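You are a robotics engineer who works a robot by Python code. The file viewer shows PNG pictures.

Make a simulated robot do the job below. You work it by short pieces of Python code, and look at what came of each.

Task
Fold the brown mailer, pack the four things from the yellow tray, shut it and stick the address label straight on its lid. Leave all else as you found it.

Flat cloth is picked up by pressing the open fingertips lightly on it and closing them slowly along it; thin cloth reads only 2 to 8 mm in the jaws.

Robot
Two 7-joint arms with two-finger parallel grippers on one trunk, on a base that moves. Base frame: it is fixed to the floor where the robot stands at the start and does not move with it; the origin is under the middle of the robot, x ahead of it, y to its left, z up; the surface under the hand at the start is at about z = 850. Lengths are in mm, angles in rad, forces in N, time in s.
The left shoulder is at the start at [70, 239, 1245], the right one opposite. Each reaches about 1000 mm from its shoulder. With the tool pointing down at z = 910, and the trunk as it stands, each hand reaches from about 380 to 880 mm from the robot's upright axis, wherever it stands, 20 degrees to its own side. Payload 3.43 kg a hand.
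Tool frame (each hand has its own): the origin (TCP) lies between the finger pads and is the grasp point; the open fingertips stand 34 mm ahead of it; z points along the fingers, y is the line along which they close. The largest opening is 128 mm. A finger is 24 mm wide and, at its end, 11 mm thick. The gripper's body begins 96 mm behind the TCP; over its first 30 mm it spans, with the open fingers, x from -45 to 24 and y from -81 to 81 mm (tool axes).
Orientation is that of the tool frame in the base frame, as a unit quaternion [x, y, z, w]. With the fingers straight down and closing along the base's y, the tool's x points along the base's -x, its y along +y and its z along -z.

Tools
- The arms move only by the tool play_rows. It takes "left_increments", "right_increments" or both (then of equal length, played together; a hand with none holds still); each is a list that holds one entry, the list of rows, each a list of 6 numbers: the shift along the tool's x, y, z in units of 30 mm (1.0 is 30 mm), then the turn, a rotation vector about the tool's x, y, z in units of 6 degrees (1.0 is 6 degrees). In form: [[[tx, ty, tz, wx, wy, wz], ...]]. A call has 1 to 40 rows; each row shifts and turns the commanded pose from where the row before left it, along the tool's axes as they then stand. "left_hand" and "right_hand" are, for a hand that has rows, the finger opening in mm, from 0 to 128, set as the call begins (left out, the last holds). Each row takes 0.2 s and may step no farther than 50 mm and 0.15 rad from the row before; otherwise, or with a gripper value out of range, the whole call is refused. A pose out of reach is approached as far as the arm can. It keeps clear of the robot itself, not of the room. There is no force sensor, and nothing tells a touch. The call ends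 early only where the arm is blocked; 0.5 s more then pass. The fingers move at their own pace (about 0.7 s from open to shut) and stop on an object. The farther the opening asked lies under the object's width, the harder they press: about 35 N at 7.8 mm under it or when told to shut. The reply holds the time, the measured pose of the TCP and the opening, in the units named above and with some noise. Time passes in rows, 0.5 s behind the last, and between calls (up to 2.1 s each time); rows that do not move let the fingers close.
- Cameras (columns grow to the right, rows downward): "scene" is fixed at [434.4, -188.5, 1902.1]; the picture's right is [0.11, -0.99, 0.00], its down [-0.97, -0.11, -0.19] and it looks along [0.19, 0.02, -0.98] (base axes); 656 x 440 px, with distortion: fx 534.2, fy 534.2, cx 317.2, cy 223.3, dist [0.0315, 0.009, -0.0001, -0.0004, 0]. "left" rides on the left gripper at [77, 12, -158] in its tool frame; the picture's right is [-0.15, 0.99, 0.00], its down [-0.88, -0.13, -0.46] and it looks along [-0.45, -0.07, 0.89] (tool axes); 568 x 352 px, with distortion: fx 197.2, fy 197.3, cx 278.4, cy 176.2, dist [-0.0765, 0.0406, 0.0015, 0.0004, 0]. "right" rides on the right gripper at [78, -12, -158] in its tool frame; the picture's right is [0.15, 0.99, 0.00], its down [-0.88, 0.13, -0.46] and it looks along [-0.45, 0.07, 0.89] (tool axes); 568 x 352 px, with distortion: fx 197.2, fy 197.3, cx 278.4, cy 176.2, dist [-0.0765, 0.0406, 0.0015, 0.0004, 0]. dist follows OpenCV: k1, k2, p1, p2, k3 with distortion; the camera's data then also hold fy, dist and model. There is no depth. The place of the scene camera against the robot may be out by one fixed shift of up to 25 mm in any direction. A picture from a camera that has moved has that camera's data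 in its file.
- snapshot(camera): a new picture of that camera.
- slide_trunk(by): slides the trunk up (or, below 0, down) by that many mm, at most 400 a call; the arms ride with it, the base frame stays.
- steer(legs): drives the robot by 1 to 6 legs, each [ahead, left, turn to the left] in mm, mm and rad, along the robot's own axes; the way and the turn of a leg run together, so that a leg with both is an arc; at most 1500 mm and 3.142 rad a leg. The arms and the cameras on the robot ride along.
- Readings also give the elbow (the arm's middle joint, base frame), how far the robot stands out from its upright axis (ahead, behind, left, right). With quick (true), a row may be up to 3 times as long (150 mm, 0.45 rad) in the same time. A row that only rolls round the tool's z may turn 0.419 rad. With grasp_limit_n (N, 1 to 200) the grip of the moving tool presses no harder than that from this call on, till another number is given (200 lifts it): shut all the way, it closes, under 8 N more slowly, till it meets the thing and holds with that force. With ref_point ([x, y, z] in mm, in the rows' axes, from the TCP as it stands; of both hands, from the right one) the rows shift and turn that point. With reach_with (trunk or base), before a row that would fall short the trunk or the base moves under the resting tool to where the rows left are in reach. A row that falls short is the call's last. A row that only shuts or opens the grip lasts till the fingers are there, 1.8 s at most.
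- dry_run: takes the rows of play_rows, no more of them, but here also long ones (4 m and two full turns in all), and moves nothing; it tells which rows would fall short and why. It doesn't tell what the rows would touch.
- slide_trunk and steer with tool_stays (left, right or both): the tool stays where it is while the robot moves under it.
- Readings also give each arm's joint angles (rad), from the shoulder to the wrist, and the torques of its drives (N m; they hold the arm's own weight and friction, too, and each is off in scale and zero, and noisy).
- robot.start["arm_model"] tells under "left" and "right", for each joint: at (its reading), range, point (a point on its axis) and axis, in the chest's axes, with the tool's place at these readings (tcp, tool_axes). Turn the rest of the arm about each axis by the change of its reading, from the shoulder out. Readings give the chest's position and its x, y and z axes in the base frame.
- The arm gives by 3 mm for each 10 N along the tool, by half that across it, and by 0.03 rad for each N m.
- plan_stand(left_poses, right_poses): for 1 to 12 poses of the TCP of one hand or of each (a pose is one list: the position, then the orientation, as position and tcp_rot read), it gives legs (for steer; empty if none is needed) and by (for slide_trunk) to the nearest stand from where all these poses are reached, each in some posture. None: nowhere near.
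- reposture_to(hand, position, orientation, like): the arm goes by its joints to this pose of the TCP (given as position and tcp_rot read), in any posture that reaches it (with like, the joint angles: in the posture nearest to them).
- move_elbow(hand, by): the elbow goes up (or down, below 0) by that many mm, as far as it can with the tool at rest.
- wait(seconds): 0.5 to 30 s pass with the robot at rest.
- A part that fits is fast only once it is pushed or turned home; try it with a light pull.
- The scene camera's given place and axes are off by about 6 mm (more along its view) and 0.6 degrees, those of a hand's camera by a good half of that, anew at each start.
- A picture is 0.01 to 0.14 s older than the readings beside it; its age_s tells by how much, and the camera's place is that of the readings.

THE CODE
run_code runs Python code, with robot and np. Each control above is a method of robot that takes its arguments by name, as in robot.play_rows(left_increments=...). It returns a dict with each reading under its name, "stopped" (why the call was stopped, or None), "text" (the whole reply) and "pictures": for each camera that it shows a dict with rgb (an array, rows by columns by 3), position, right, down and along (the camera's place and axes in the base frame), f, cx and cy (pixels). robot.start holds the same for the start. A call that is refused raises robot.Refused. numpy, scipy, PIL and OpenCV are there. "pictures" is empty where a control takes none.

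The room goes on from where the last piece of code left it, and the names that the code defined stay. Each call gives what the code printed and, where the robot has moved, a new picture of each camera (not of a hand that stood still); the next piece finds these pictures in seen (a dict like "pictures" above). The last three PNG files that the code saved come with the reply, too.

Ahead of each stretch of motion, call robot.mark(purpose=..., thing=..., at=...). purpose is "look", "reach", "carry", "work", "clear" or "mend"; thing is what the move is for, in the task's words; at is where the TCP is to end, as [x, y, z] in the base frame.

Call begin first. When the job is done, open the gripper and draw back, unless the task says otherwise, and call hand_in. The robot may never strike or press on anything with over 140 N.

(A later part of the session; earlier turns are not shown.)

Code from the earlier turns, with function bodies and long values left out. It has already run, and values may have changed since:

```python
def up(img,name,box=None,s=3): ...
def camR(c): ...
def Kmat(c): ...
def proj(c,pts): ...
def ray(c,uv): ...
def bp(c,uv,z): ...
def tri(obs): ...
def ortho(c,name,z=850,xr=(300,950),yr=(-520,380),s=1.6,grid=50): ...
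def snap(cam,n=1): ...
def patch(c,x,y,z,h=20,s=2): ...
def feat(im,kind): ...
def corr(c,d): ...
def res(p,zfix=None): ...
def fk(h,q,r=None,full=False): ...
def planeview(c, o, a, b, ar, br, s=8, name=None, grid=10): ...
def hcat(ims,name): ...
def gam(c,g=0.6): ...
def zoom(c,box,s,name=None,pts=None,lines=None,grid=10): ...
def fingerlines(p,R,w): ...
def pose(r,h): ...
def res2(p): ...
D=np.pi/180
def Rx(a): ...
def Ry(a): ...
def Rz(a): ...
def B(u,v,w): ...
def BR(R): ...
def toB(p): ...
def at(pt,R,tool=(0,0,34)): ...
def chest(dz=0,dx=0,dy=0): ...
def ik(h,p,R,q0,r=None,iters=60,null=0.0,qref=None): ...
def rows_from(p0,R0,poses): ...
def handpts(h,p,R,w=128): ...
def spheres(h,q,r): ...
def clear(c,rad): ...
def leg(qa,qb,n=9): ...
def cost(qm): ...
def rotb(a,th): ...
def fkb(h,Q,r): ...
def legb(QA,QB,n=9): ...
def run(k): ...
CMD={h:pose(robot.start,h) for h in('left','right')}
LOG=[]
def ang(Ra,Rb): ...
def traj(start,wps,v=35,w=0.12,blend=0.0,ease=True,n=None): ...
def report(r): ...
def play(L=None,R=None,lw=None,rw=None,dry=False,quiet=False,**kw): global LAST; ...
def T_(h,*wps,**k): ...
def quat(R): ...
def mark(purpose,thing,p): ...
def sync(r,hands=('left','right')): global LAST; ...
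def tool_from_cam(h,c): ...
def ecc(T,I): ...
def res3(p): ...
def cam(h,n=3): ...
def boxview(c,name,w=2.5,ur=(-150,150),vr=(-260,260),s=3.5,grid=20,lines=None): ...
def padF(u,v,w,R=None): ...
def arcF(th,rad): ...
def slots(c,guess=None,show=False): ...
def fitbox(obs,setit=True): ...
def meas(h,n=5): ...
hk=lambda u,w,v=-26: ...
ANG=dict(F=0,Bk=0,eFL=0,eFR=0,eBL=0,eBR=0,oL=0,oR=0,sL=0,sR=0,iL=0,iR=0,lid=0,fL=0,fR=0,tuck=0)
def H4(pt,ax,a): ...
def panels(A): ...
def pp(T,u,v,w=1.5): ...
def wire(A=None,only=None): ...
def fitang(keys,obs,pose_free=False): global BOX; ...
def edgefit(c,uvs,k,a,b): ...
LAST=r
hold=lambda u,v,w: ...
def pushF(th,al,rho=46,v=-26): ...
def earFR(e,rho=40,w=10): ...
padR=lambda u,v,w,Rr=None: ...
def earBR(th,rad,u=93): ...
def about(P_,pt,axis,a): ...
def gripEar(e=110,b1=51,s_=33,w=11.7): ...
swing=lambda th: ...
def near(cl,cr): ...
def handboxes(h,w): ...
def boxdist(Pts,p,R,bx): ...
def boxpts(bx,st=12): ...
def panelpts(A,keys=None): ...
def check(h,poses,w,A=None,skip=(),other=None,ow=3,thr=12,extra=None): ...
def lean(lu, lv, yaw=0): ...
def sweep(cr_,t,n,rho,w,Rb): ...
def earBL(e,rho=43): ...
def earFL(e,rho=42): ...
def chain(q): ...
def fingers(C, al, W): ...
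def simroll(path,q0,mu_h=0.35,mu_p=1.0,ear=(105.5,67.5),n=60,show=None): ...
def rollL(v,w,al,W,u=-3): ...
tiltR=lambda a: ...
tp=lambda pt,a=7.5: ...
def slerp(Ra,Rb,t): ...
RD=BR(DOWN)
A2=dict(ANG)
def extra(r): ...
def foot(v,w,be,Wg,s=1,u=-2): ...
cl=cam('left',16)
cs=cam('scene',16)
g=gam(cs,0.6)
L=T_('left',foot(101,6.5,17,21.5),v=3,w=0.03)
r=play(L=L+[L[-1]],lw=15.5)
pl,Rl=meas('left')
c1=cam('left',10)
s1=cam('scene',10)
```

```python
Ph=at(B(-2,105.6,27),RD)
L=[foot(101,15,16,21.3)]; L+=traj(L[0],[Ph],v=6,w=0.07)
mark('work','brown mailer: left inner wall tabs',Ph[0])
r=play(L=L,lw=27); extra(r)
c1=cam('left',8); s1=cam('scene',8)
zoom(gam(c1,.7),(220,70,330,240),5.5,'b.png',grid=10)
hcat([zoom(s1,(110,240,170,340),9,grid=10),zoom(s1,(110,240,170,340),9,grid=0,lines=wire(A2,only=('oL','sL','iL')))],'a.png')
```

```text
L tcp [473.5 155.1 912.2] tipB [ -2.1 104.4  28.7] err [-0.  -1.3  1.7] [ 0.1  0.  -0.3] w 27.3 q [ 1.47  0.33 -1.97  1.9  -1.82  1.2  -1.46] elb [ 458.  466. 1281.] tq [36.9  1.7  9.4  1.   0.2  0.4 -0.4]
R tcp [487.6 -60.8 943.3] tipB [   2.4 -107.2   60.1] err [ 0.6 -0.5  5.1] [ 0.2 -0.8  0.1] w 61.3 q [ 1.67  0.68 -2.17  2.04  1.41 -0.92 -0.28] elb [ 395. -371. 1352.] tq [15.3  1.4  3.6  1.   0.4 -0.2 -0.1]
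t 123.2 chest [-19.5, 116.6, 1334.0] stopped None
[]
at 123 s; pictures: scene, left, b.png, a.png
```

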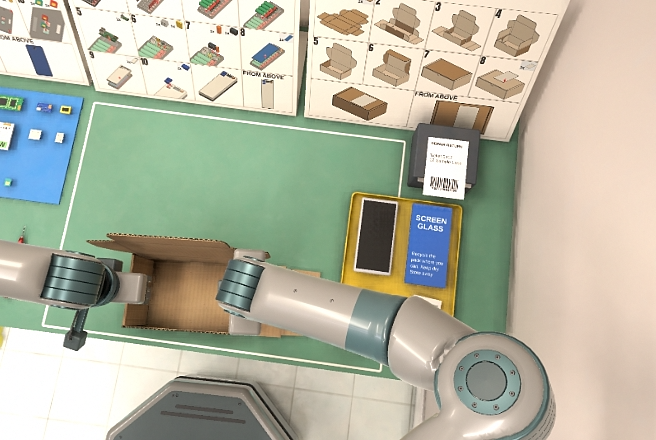

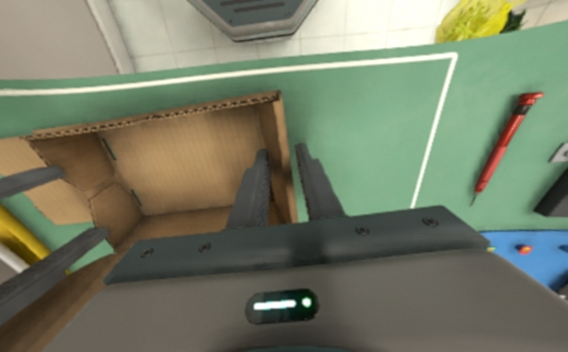

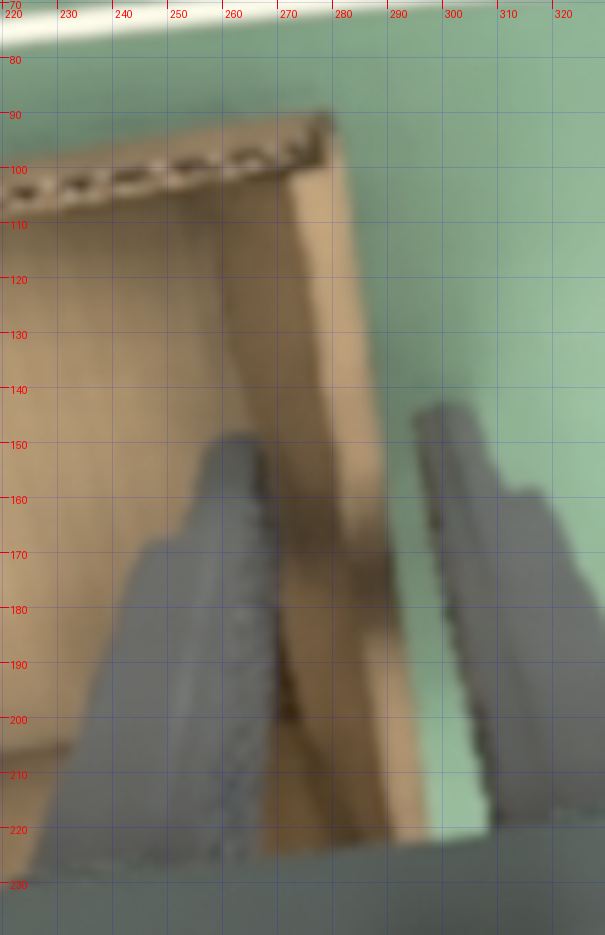

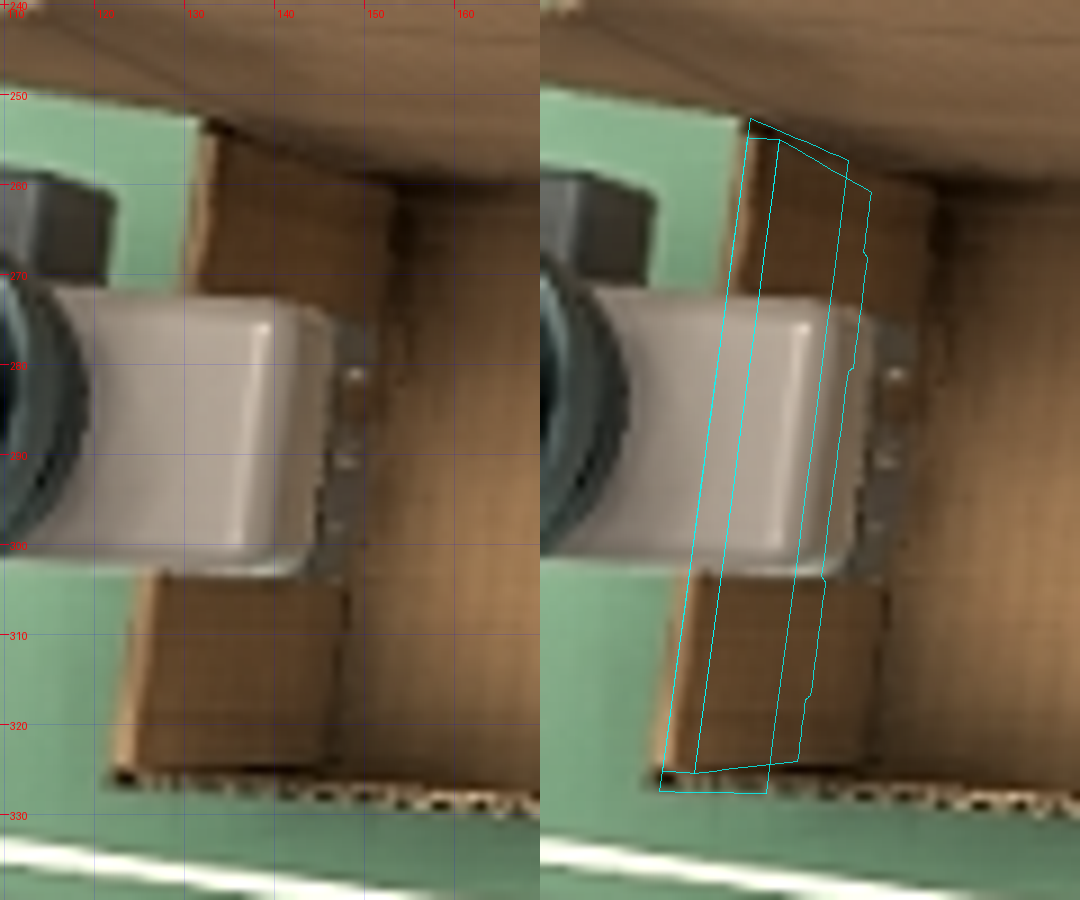

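```python
def rollin(be,ell=36.5,pre=0,s=1,u=-2,edge=(109.6,64.8)):
    Wg=(8.7+ell*np.sin(be*D))/np.cos(be*D)
    return at(B(u,s*edge[0],edge[1]-pre),BR(lean(0,-s*be)),(0,s*Wg/2,34-ell))
def stripedge(c,rows=(314,323)):
    im=c['rgb'].astype(float); out=[]
    for y in range(*rows):
        x0=int(round(126.6-(y-318)*0.13)); g=im[y,x0-6:x0+7,0]; d=np.diff(g); d=np.clip(-d,0,None); d[:3]=0; k=d.argmax(); k0,k1=max(k-2,0),k+3
        xi=(d[k0:k1]*(np.arange(len(d))[k0:k1]+.5)).sum()/d[k0:k1].sum()+x0-6
        out.append((xi+(y-318)*0.13,g.max()))
    return np.mean(out,0).round(2)
print('lean15',stripedge(cs),'released',stripedge(s1))
L=[rollin(0,pre=1.3)]*3
mark('work','brown mailer: left inner wall tabs',rollin(19,pre=5)[0])
r=play(L=L+traj(L[0],[rollin(5,pre=2.5),rollin(10,pre=4)],v=8,w=0.05),lw=0); extra(r)
s2=cam('scene',10); print('b10',stripedge(s2))
er=ang(pose(r,'left')[1],CMD['left'][1])/D
if er<4.5:
    r=play(L=T_('left',rollin(15,pre=5),rollin(20,pre=6),v=8,w=0.05),lw=0); extra(r)
    s3=cam('scene',10); print('b20',stripedge(s3))
c1=cam('left',10)
zoom(gam(c1,.55),(245,85,305,165),11,'b.png',grid=10)
```

```text
lean15 [126.5  180.67] released [125.09 166.67]
L tcp [474.2 153.9 911.9] tipB [ -1.5 107.6  28.7] err [0.5 0.6 5.4] [-2.4 -0.  -0.4] w 12.2 q [ 1.5   0.24 -2.01  1.84 -1.76  1.29 -1.45] elb [ 466.  428. 1287.] tq [32.5 -3.   8.4 -0.3 -0.2 -0.6 -0.1]
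R tcp [487.5 -60.5 943.2] tipB [   2.2 -107.1   60. ] err [ 0.5 -0.2  5. ] [-0.2 -0.8  0. ] w 61.2 q [ 1.67  0.68 -2.17  2.04  1.41 -0.92 -0.27] elb [ 396. -371. 1353.] tq [16.2  0.2  4.4  0.6  0.3  0.7  0. ]
t 125.5 chest [-21.3, 117.0, 1332.0] stopped None
[]
b10 [126.55 169.67]
L tcp [473.  151.7 906.7] tipB [ -2.8 111.   24.7] err [-0.8  1.   4.6] [-2.8 -0.  -0.3] w 19.6 q [ 1.5   0.13 -2.04  1.75 -1.7   1.41 -1.44] elb [ 473.  385. 1286.] tq [30.8 -3.9  8.2 -0.4 -0.6 -1.1 -0.1]
R tcp [487.2 -60.4 943.7] tipB [   2.  -106.9   60.5] err [ 0.2 -0.1  5.5] [-0.  -0.9  0.1] w 61.3 q [ 1.67  0.68 -2.17  2.03  1.41 -0.92 -0.27] elb [ 396. -371. 1353.] tq [16.5  0.9  4.   0.8  0.4  0.6 -0.1]
t 126.9 chest [-20.7, 117.6, 1331.8] stopped None
[]
b20 [126.68 190.11]
at 127 s; pictures: scene, left, b.png
```

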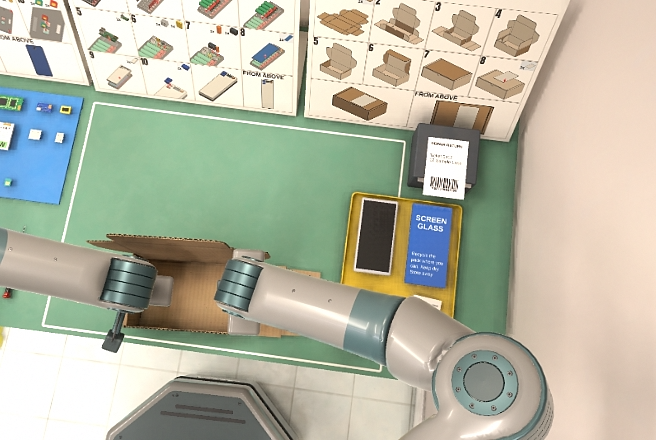

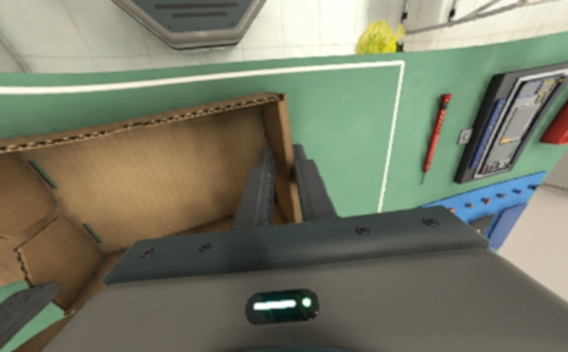

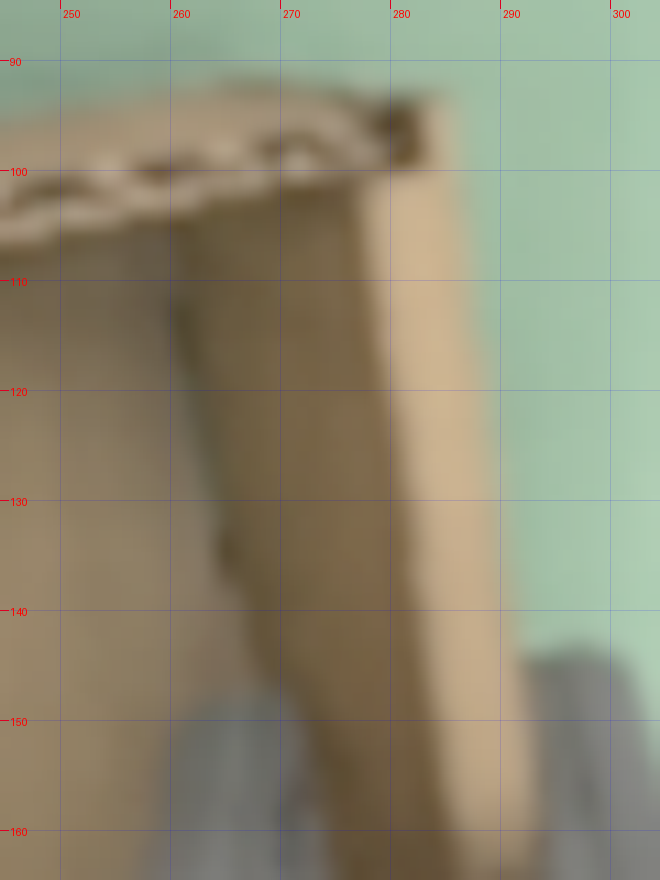

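```python
r=play(L=[rollin(18.5,pre=4)],lw=30); extra(r)
s4=cam('scene',10); print('rel',stripedge(s4))
c2=cam('left',10)
hcat([zoom(gam(c1,.55),(245,85,305,165),11,grid=10),zoom(gam(c2,.55),(245,85,305,165),11,grid=10)],'b.png')
hcat([zoom(gam(s3,.6),(115,295,155,335),16,grid=10),zoom(gam(s4,.6),(115,295,155,335),16,grid=10)],'a.png')
```

```text
L tcp [472.1 151.2 905.4] tipB [ -3.8 111.3  23.7] err [-1.7  0.2  0.9] [ 0.   0.3 -0.2] w 30.3 q [ 1.5   0.11 -2.05  1.74 -1.69  1.42 -1.44] elb [ 472.  376. 1283.] tq [37.4  2.2  7.8  1.1  0.6  0.7 -0.2]
R tcp [487.6 -62.7 942.7] tipB [   2.3 -109.1   59.5] err [ 0.6 -2.4  4.5] [ 0.2 -0.8  0.1] w 61.5 q [ 1.67  0.68 -2.17  2.04  1.41 -0.92 -0.27] elb [ 396. -371. 1351.] tq [16.1  1.8  3.1  0.3  0.4 -0.3  0.1]
t 128.6 chest [-19.3, 116.1, 1331.3] stopped None
[]
rel [125.22 111.  ]
at 129 s; pictures: scene, left, b.png, a.png
```

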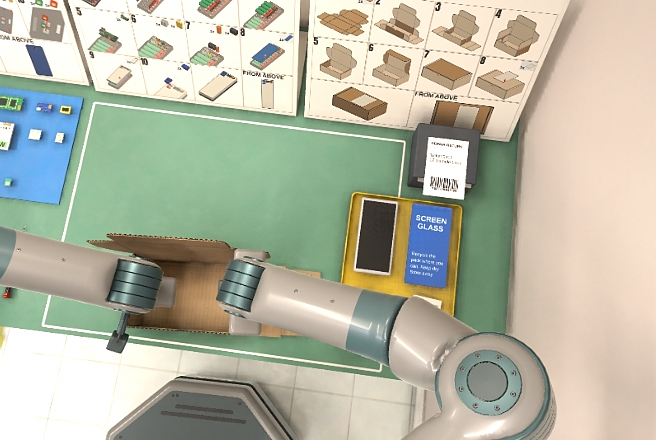

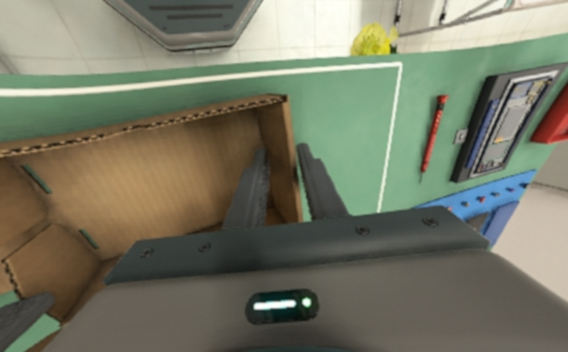

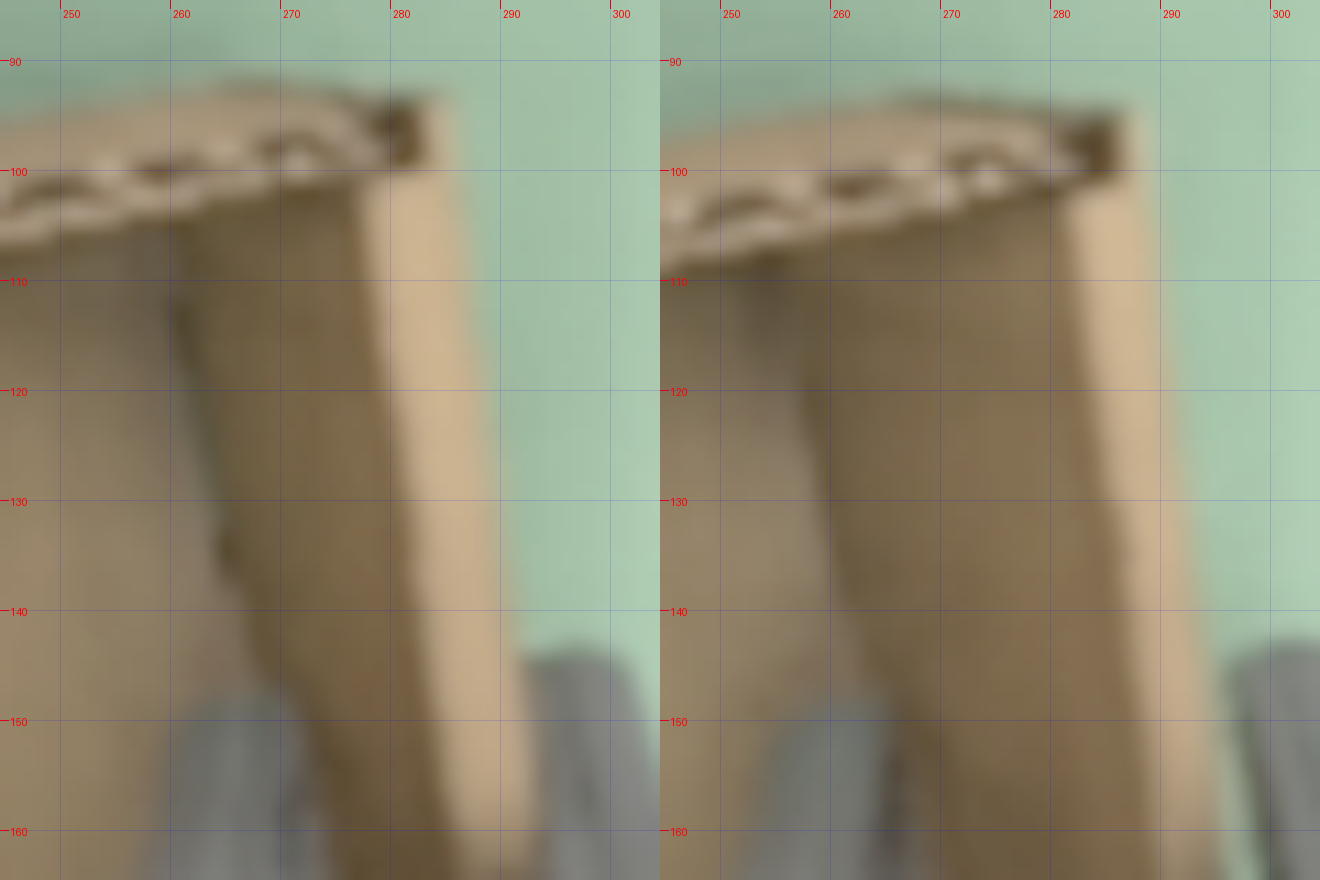

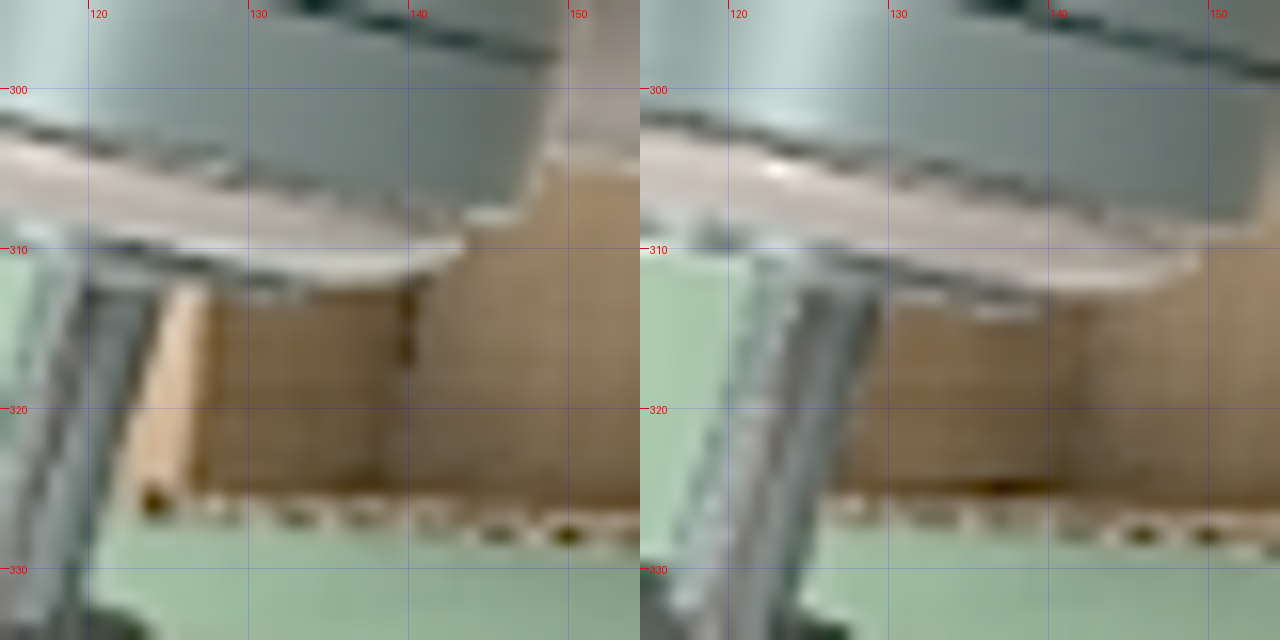

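```python
def Rtop(psi,be,s=1): return BR(Rz(-s*psi)@lean(0,-s*be))
def lead(u,v,w,psi,be,W=66,s=1): return at(B(u,s*v,w),Rtop(psi,be,s),(12,-s*W/2,34))
def upper(u,v,w,psi,be,W=66,s=1): return at(B(u,s*v,w),Rtop(psi,be,s),(0,s*W/2,34))
wps=[lead(-14,88,26,12,20),lead(-14,91,44,42,30),lead(-14,91.7,45,71,30)]
L=T_('left',*wps,v=16,w=0.12,blend=0.8)
A2.update(sL=35,iL=125)
check('left',L,66,A=A2,skip=('eFL','eBL'),ow=62,thr=14)
p,R_=L[-1]; print('upper',toB(p+R_@np.array([0,33,34])))
for P_ in L: print(toB(P_[0]+P_[1]@np.array([12,-33,34])).round(0),toB(P_[0]+P_[1]@np.array([-12,33,34])).round(0),round(np.linalg.norm(P_[0]-P_[1][:,2]*320-(CMD['right'][0]-CMD['right'][1][:,2]*320))))
play(L=L,dry=True)
q=LAST['left_joint angles']
for P_ in L[::3]+[L[-1]]:
    o=ik('left',P_[0],P_[1],q,LAST); q=o[0] if isinstance(o,tuple) else o; print(np.round(q,2))
```

```text
clear<14: {'tip-/table': (11.0, 0), 'tip-/base': (8.0, 0), 'tip-/iL': (0.8, 3), 'wrist2/HAND': (14.5, 5), 'tip+/oL': (11.0, 8), 'tip+/sL': (5.9, 9), 'tip+/iL': (5.9, 9), 'tip+/fL': (10.5, 11), 'tip+/lid': (9.8, 11)}
upper [43.95  98.962 78.   ]
[-14.  81.  15.] [ 12. 143.  36.] 161
[-14.  85.  21.] [ 18. 143.  43.] 159
[-14.  88.  27.] [ 24. 142.  50.] 156
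[-15.  89.  30.] [ 28. 138.  56.] 153
[-15.  89.  34.] [ 32. 133.  62.] 153
[-15.  90.  38.] [ 36. 127.  68.] 157
[-15.  91.  41.] [ 40. 121.  73.] 165
[-14.  91.  44.] [ 43. 115.  77.] 178
[-14.  91.  44.] [ 45. 109.  77.] 194
[-15.  91.  45.] [ 46. 102.  78.] 210
[-14.  92.  45.] [47. 96. 78.] 226
[-14.  92.  45.] [48. 90. 78.] 240
[-14.  92.  45.] [48. 88. 78.] 245
13 rows: every row is in reach
[ 1.5   0.11 -2.06  1.73 -1.69  1.42 -1.47]
[ 1.56  0.07 -2.1   1.8  -1.76  1.45 -1.66]
[ 1.61 -0.   -2.16  1.87 -1.86  1.48 -1.81]
[ 1.65 -0.01 -2.21  1.98 -2.02  1.43 -1.97]
[ 1.67  0.01 -2.26  2.06 -2.15  1.36 -2.09]
[ 1.67  0.01 -2.26  2.06 -2.15  1.36 -2.09]
at 129 s; pictures: scene
```

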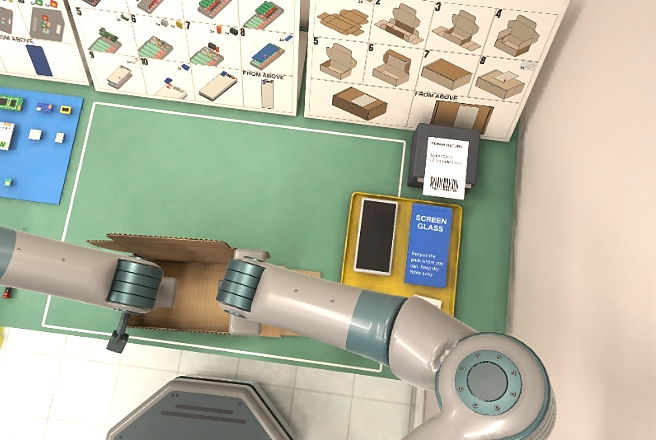

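```python
L=[lead(-14,88,26,6,19)]; L+=traj(L[0],wps[1:],v=16,w=0.13,blend=0.8)
mark('mend','brown mailer: top of left inner wall',L[-1][0])
r=play(L=L,lw=66); extra(r)
cs=cam('scene',8);cl=cam('left',5)
pl,Rl=meas('left'); print('lead',toB(pl+Rl@np.array([12,-33,34])),'upper',toB(pl+Rl@np.array([0,33,34])))
zoom(cs,(90,230,200,340),8,'a.png',grid=10)
zoom(cl,(170,60,400,240),5,'b.png',grid=10,lines=wire(A2,only=('oL','sL')))
```

```text
L tcp [475.5 134.7 941.3] tipB [15.  89.3 62.3] err [-1.9 -0.4  0.9] [-0.3  0.1  0.2] w 65.6 q [ 1.68  0.   -2.26  2.07 -2.15  1.36 -2.07] elb [ 474.  332. 1358.] tq [35.4  2.6  6.8  0.1 -0.   0.5 -0.3]
R tcp [487.5 -62.9 942.6] tipB [   2.2 -109.3   59.4] err [ 0.5 -2.6  4.4] [ 0.2 -0.8  0.1] w 61.5 q [ 1.67  0.68 -2.17  2.04  1.41 -0.92 -0.28] elb [ 396. -371. 1349.] tq [16.   1.5  2.9  0.8  0.4 -0.3  0. ]
t 131.4 chest [-19.4, 114.5, 1332.2] stopped None
[]
lead [-15.647  92.511  46.145] upper [ 42.376 100.219  78.915]
at 131 s; pictures: scene, left, a.png, b.png
```

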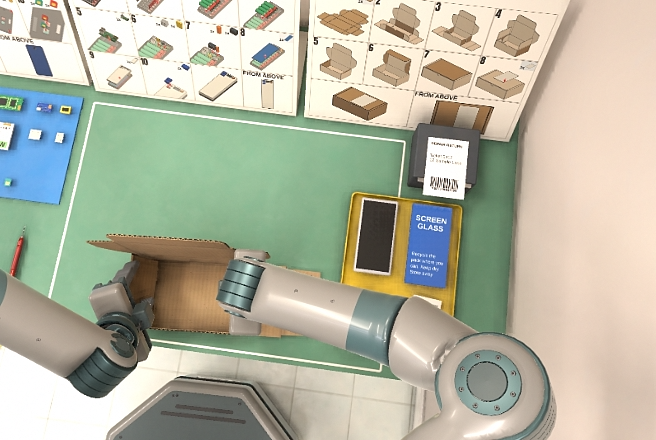

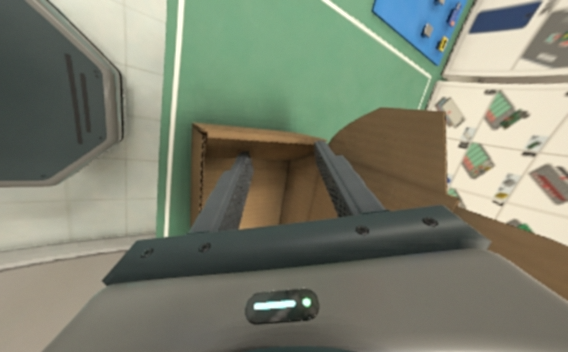

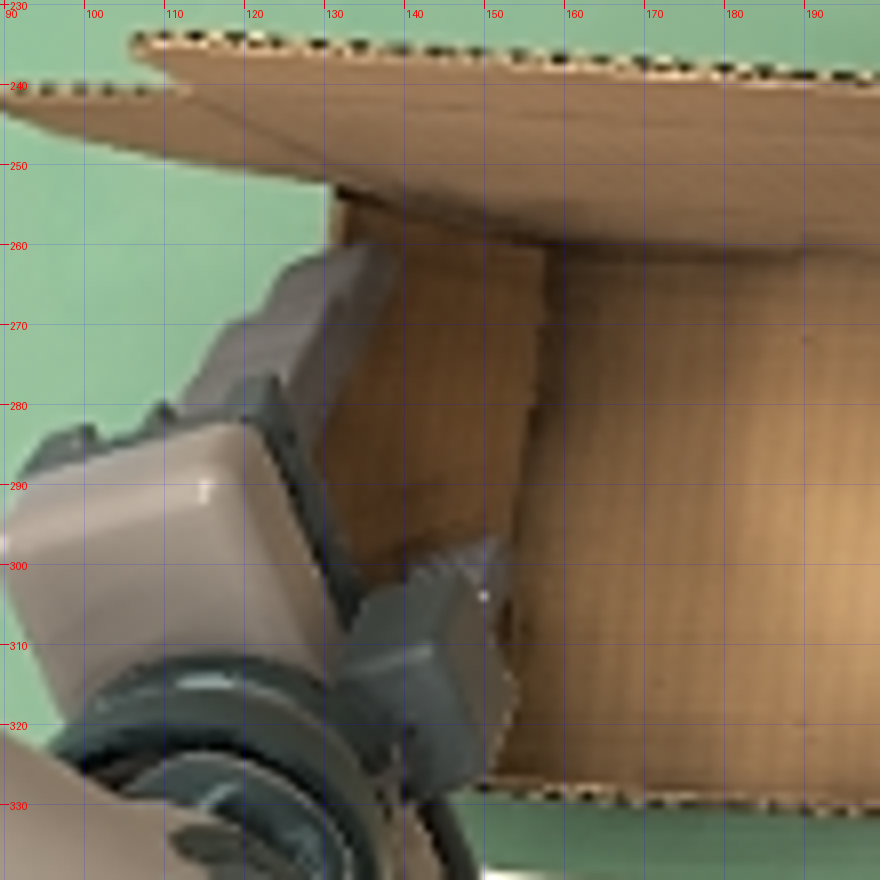

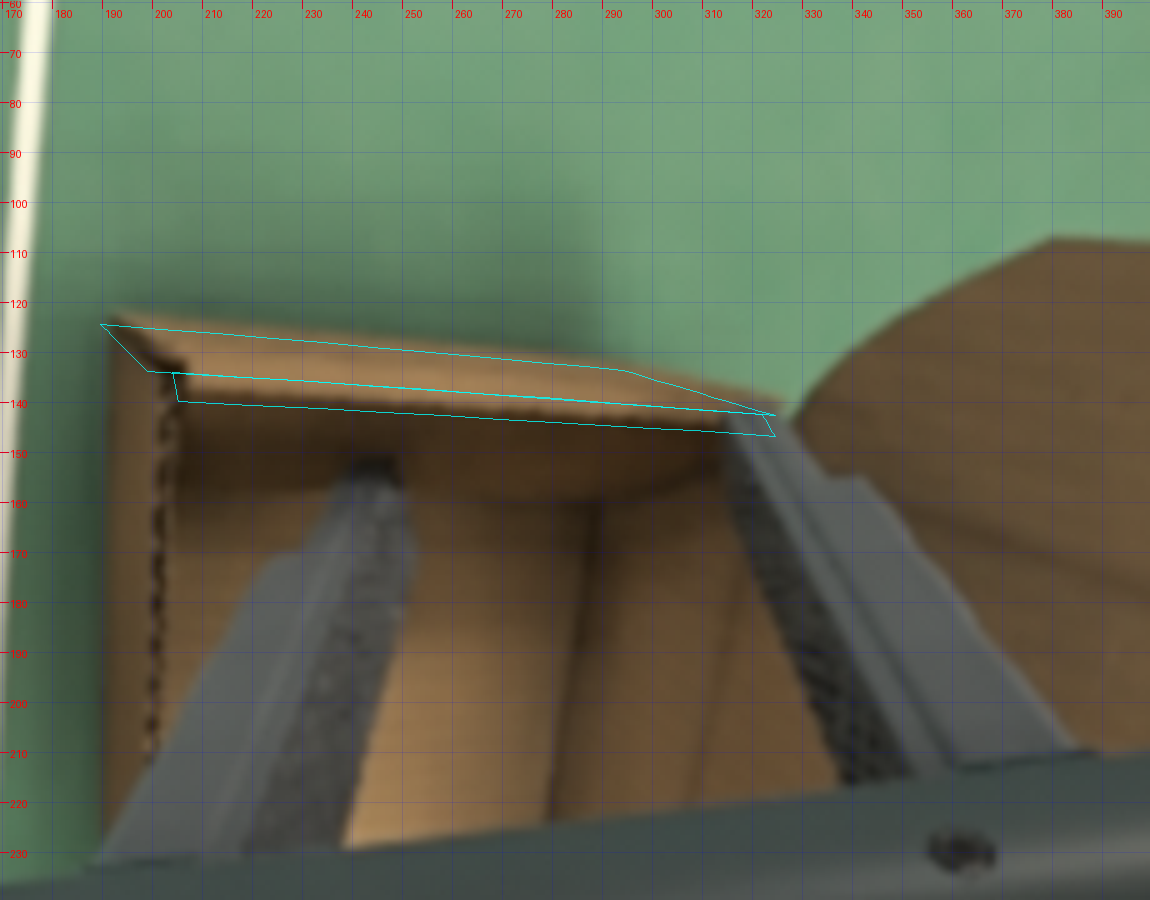

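```python
L=T_('left',upper(43,100,64,72,30),(*upper(43,100,60,83,30),),upper(43,100,52,83.5,30),v=5,w=0.06,blend=0.4)
mark('work','brown mailer: left inner wall tabs',L[-1][0])
r=play(L=L,lw=66); extra(r)
cs=cam('scene',8);cl=cam('left',5)
pl,Rl=meas('left'); W=r['left_width']; print('lead',toB(pl+Rl@np.array([12,-W/2,34])),'upper',toB(pl+Rl@np.array([0,W/2,34])))
zoom(cs,(90,230,200,340),8,'a.png',grid=10)
A2.update(sL=90,iL=90)
zoom(cl,(170,60,400,240),5,'b.png',grid=10,lines=wire(A2,only=('oL','sL')))
```

```text
L tcp [471.3 141.5 925.5] tipB [13.1 92.8 47.2] err [-2.5 -4.1 11.1] [ 0.2 -2.2 -0. ] w 66.8 q [ 1.58  0.09 -2.27  2.13 -2.39  1.41 -2.23] elb [ 477.  366. 1323.] tq [17.   3.8 -0.4  0.2  4.2 -1.4 -0.2]
R tcp [487.3 -63.1 942.6] tipB [   2.  -109.4   59.4] err [ 0.3 -2.8  4.4] [ 0.2 -0.8  0.1] w 61.5 q [ 1.65  0.68 -2.16  2.02  1.4  -0.92 -0.28] elb [ 398. -373. 1350.] tq [14.8  1.5  1.8  2.2  1.3 -0.5 -0. ]
t 133.8 chest [-23.6, 114.4, 1337.6] stopped None
[]
lead [-16.047 102.376  30.24 ] upper [41.394 96.866 65.967]
at 134 s; pictures: scene, left, a.png, b.png
```

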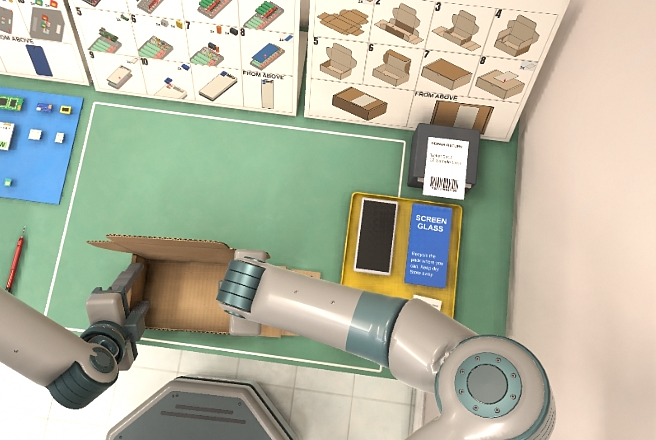

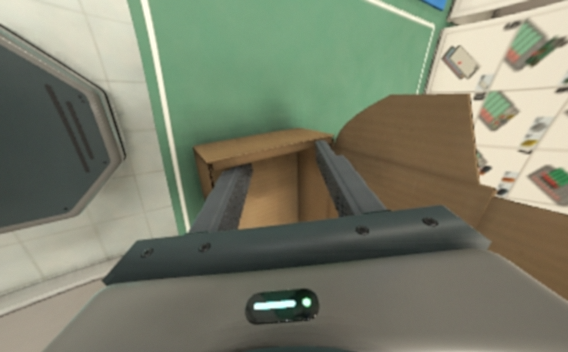

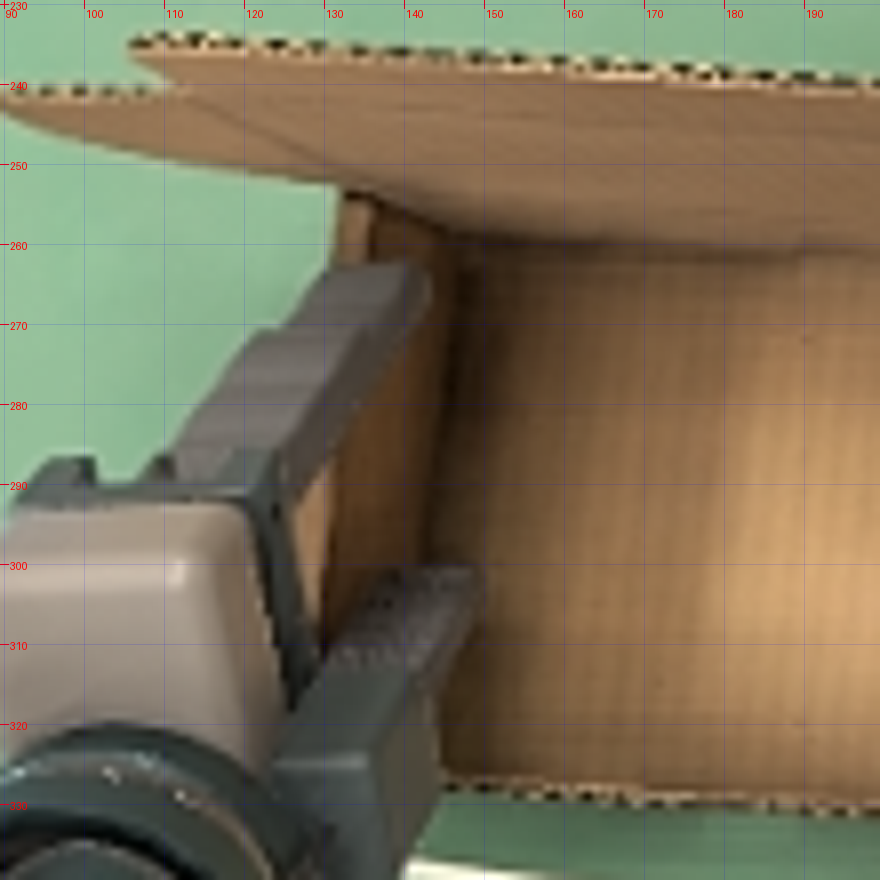

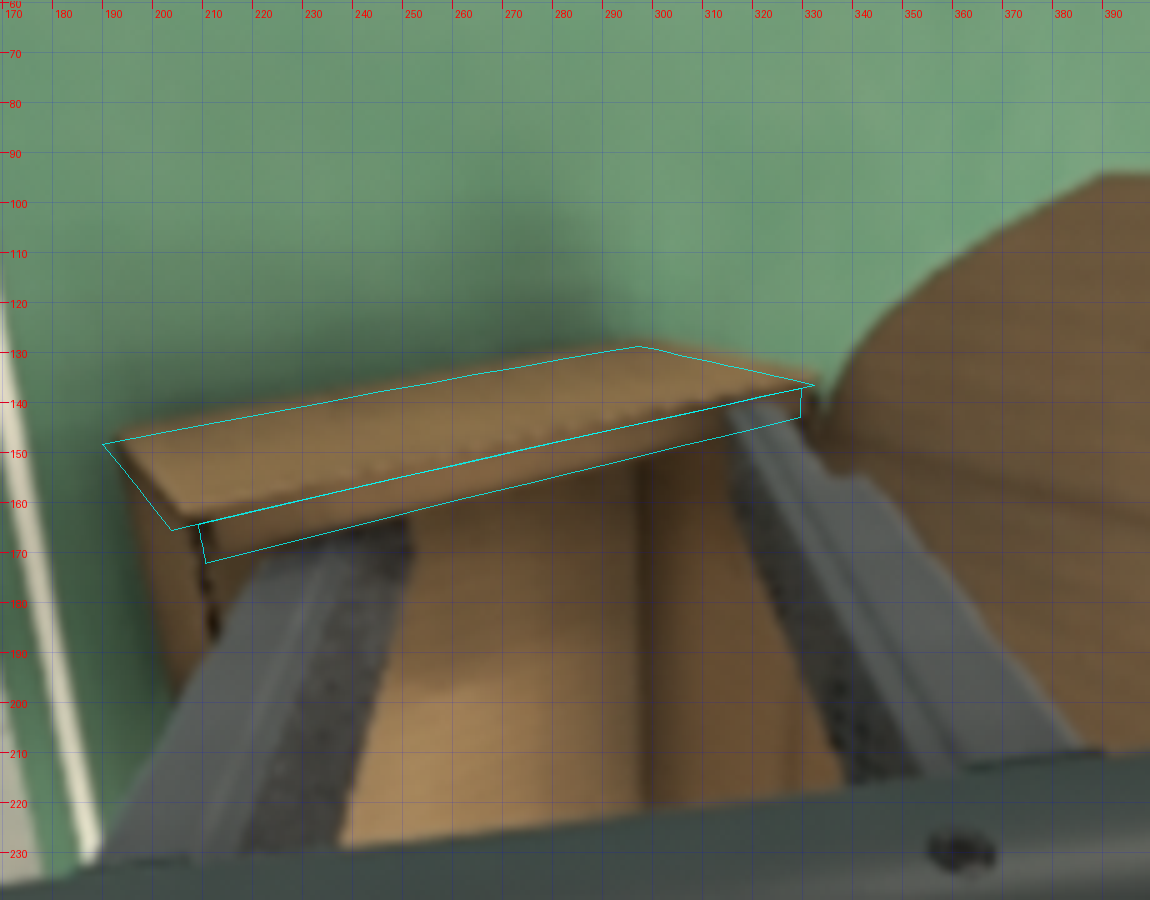

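```python
s5=cs
L=T_('left',upper(43,97,66,80,30),upper(43,97,78,70,30),v=9,w=0.07,blend=0.4)
mark('clear','brown mailer: left side wall',L[-1][0])
r=play(L=L,lw=66); extra(r)
cs=cam('scene',8);cl=cam('left',5)
hcat([zoom(s5,(115,245,175,335),9,grid=10),zoom(cs,(115,245,175,335),9,grid=10)],'a.png')
zoom(cl,(170,60,400,240),5,'b.png',grid=10,lines=wire(A2,only=('oL','sL')))
```

```text
L tcp [476.3 133.  941.3] tipB [15.5 87.8 62.3] err [-0.5  0.7  0.9] [-0.1  0.2 -0.3] w 65.6 q [ 1.59  0.06 -2.17  2.06 -2.18  1.47 -2.14] elb [ 476.  351. 1324.] tq [34.2  1.1  7.9  1.2 -0.2  0.5 -0.1]
R tcp [487.3 -63.1 942.6] tipB [   1.9 -109.5   59.4] err [ 0.3 -2.8  4.4] [ 0.1 -0.8  0.1] w 61.5 q [ 1.66  0.69 -2.16  2.03  1.4  -0.92 -0.28] elb [ 397. -373. 1350.] tq [15.5  1.8  3.1  1.5  0.6 -0.1  0.1]
t 135.4 chest [-19.0, 115.0, 1337.5] stopped None
[]
at 135 s; pictures: scene, left, a.png, b.png
```

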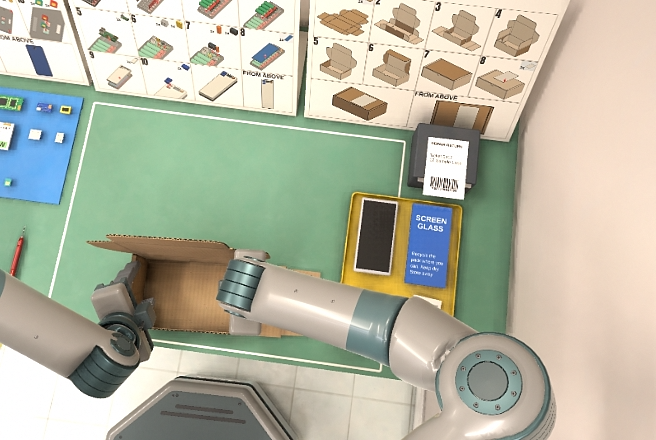

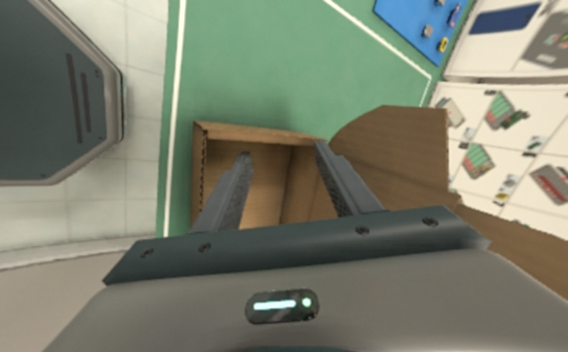

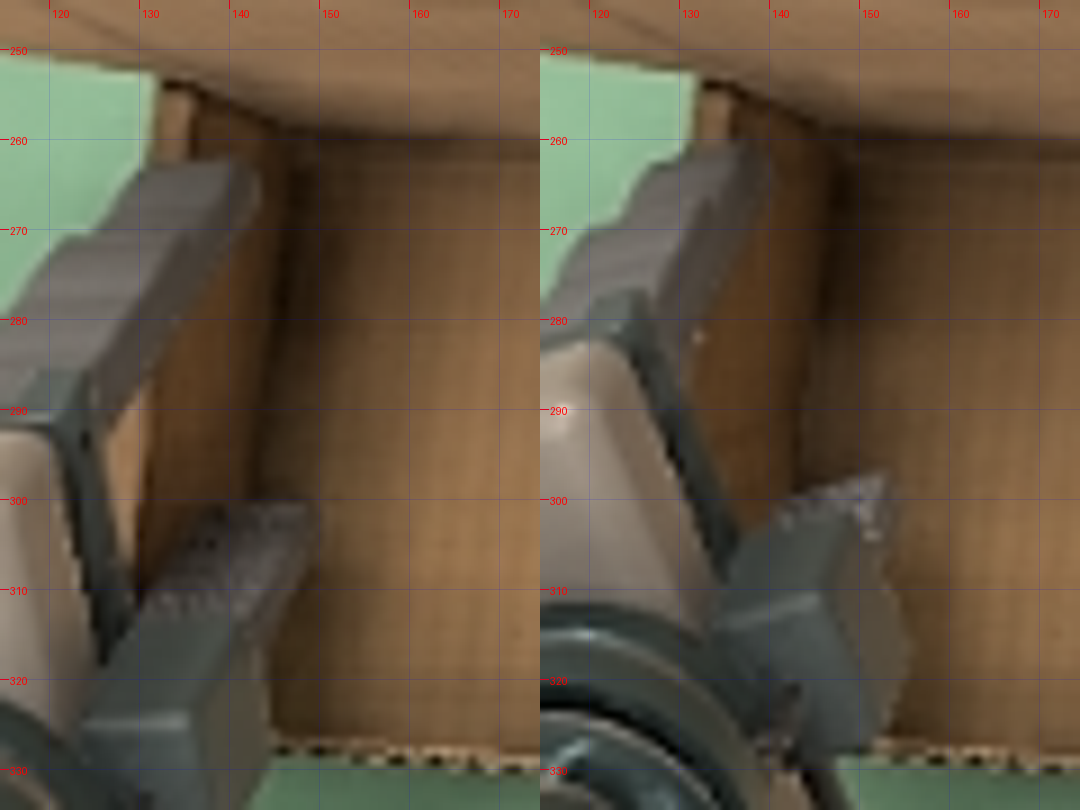

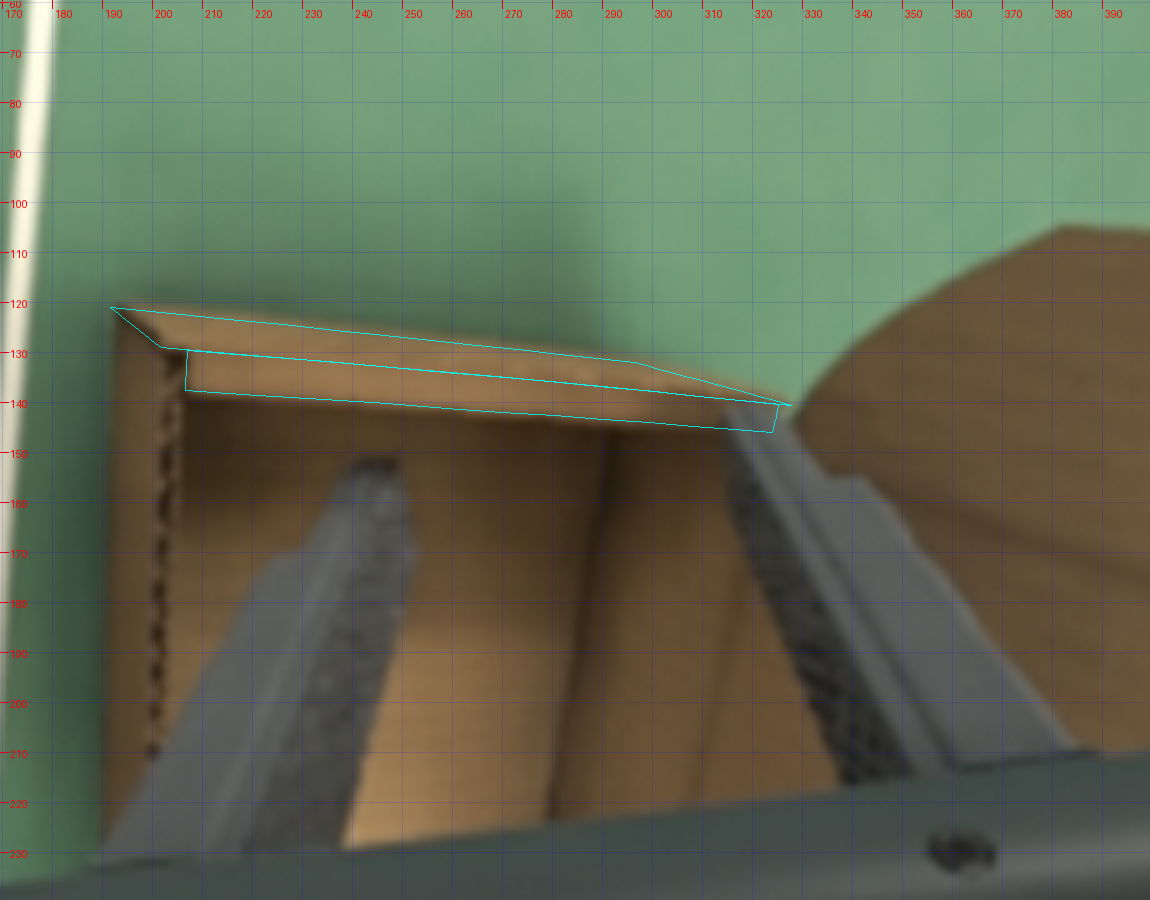

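```python
ANG.update(F=90,Bk=89.5,oL=90,sL=90,iL=90,eFL=90,eBL=90)
print(len(LOG))
for k,(ps,rr) in enumerate(LOG):
    if 80<rr['time_s']<99:
        print('---',k,rr['time_s'],'W',rr['left_width'],rr['right_width'],'elbL',rr['left_elbow'],'qL',np.round(rr['left_joint angles'],2))
        for h in ps:
            for P_ in ps[h][::2]+[ps[h][-1]]:
                z=BR(np.eye(3)).T@P_[1][:,2]
                print('  ',h[0],toB(P_[0]+P_[1][:,2]*34).round(0),'lean',round(np.degrees(np.arctan2(-z[1],-z[2]))),round(np.degrees(np.arctan2(-z[0],-z[2]))))
am=robot.start['arm_model']['right']; print(am)
```

```text
50
--- 23 83.5 W 0.3 2.3 elbL [361.3, 625.4, 1216.7] qL [ 1.26  0.75 -1.95  2.31 -2.25  0.94 -1.34]
   l [37. 70. 17.] lean 16 -22
   l [20. 93. 17.] lean 26 -16
   l [ 22. 120.  17.] lean 35 -7
   l [ 16. 153.  20.] lean 36 -2
   l [-30. 185.  24.] lean 29 -1
   l [-86. 191.  22.] lean 25 -1
   l [-109.  163.   17.] lean 22 -1
   l [-111.  156.   16.] lean 22 -1
--- 24 87.7 W 0.3 2.3 elbL [398.2, 584.2, 1243.8] qL [ 1.36  0.63 -1.94  2.13 -2.04  0.95 -1.45]
   l [-106.  154.   16.] lean 22 -1
   l [-81. 144.  15.] lean 21 -1
   l [-53. 142.  18.] lean 18 -1
   l [-34. 122.  21.] lean 16 0
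   l [-31.  93.  19.] lean 16 1
   l [-44.  68.  15.] lean 18 2
   l [-44.  69.  16.] lean 18 2
   l [-30. 102.  20.] lean 16 0
   l [-43. 134.  20.] lean 17 -1
   l [-46. 139.  19.] lean 17 -1
--- 25 90.9 W 0.3 2.3 elbL [244.1, 719.2, 1218.0] qL [ 1.06  1.08 -1.72  1.84 -0.99  0.54 -2.95]
   l [-43. 146.  20.] lean 19 -1
   l [-26. 186.  24.] lean 31 -1
   l [-12. 230.  21.] lean 43 -1
   l [ -5. 258.  17.] lean 50 -1
   l [ -5. 258.  17.] lean 50 -1
   l [ -5. 258.  17.] lean 50 -1
   r [ 39. -93.   5.] lean 21 -50
   r [ 39. -93.   5.] lean 21 -50
   r [ 39. -93.   5.] lean 21 -50
   r [ 39. -94.   5.] lean 20 -49
   r [ 39. -94.   7.] lean 15 -48
   r [ 39. -94.   7.] lean 13 -48
--- 26 92.8 W 0.3 2.3 elbL [277.5, 701.1, 1237.3] qL [ 1.2   1.02 -1.8   1.96 -1.34  0.52 -2.49]
   l [ -5. 254.  16.] lean 50 -1
   l [ -5. 231.  15.] lean 50 -1
   l [ -4. 219.  33.] lean 47 -1
   l [ -4. 214.  46.] lean 45 -1
   l [ -4. 214.  46.] lean 45 -1
   r [ 39. -94.   7.] lean 13 -48
   r [ 39. -94.   7.] lean 13 -48
   r [ 39. -94.   6.] lean 17 -49
   r [ 39. -93.   5.] lean 21 -50
   r [ 39. -93.   5.] lean 21 -50
--- 27 94.0 W 45.4 2.3 elbL [291.8, 698.0, 1246.3] qL [ 1.27  0.99 -1.83  2.01 -1.46  0.56 -2.3 ]
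   l [ -4. 211.  49.] lean 44 -1
   l [ -4. 202.  61.] lean 42 -1
   l [ -4. 202.  61.] lean 42 -1
--- 28 96.6 W 45.4 2.3 elbL [392.9, 599.1, 1252.0] qL [ 1.37  0.67 -1.87  2.04 -1.88  0.74 -1.65]
   l [ -4. 199.  63.] lean 42 -1
   l [ -4. 179.  75.] lean 39 -1
   l [ -3. 156.  80.] lean 37 -1
   l [ -3. 131.  77.] lean 35 -1
   l [ -2. 108.  67.] lean 34 -1
   l [-2. 97. 56.] lean 30 -1
   l [-2. 97. 56.] lean 30 -1
--- 29 98.2 W 45.0 2.3 elbL [437.3, 527.6, 1283.2] qL [ 1.46  0.48 -1.91  1.99 -1.84  1.03 -1.51]
   l [-2. 97. 55.] lean 29 -1
   l [-2. 95. 46.] lean 20 0
   l [-2. 97. 39.] lean 12 0
   l [-2. 97. 38.] lean 11 0
{'at': [1.43501, -0.30735, 1.13603, 1.83748, 1.60047, 1.98322, 1.64654], 'range': [[-1.15192, 2.96706], [-0.40143, 2.56563], [-2.56563, 2.56563], [0.03491, 2.51327], [-2.86234, 2.86234], [-2.00713, 2.00713], [-3.00197, 3.00197]], 'point': [[64.4, -163.3, 0.7], [64.4, -239.5, 0.7], [185.8, -200.6, -15.4], [479.8, -138.1, -40.3], [519.6, -234.4, 2.3], [534.8, -443.5, 94.1], [535.2, -443.5, 39.1]], 'axis': [[0.0, -1.0, 0.0], [-0.1308, 0.0, -0.9914], [0.9449, 0.3026, -0.1247], [0.0077, -0.4015, -0.9158], [0.0666, -0.9136, 0.4011], [0.9971, 0.076, 0.0074], [0.0074, 0.0003, -1.0]], 'slides': [False, False, False, False, False, False, False], 'tcp': [536.6, -443.4, -141.9], 'tool_axes': [[-1.0, -0.0002, -0.0074], [-0.0002, 1.0, 0.0003], [0.0074, 0.0003, -1.0]]}
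at 135 s; pictures: none, as the robot has not moved
```

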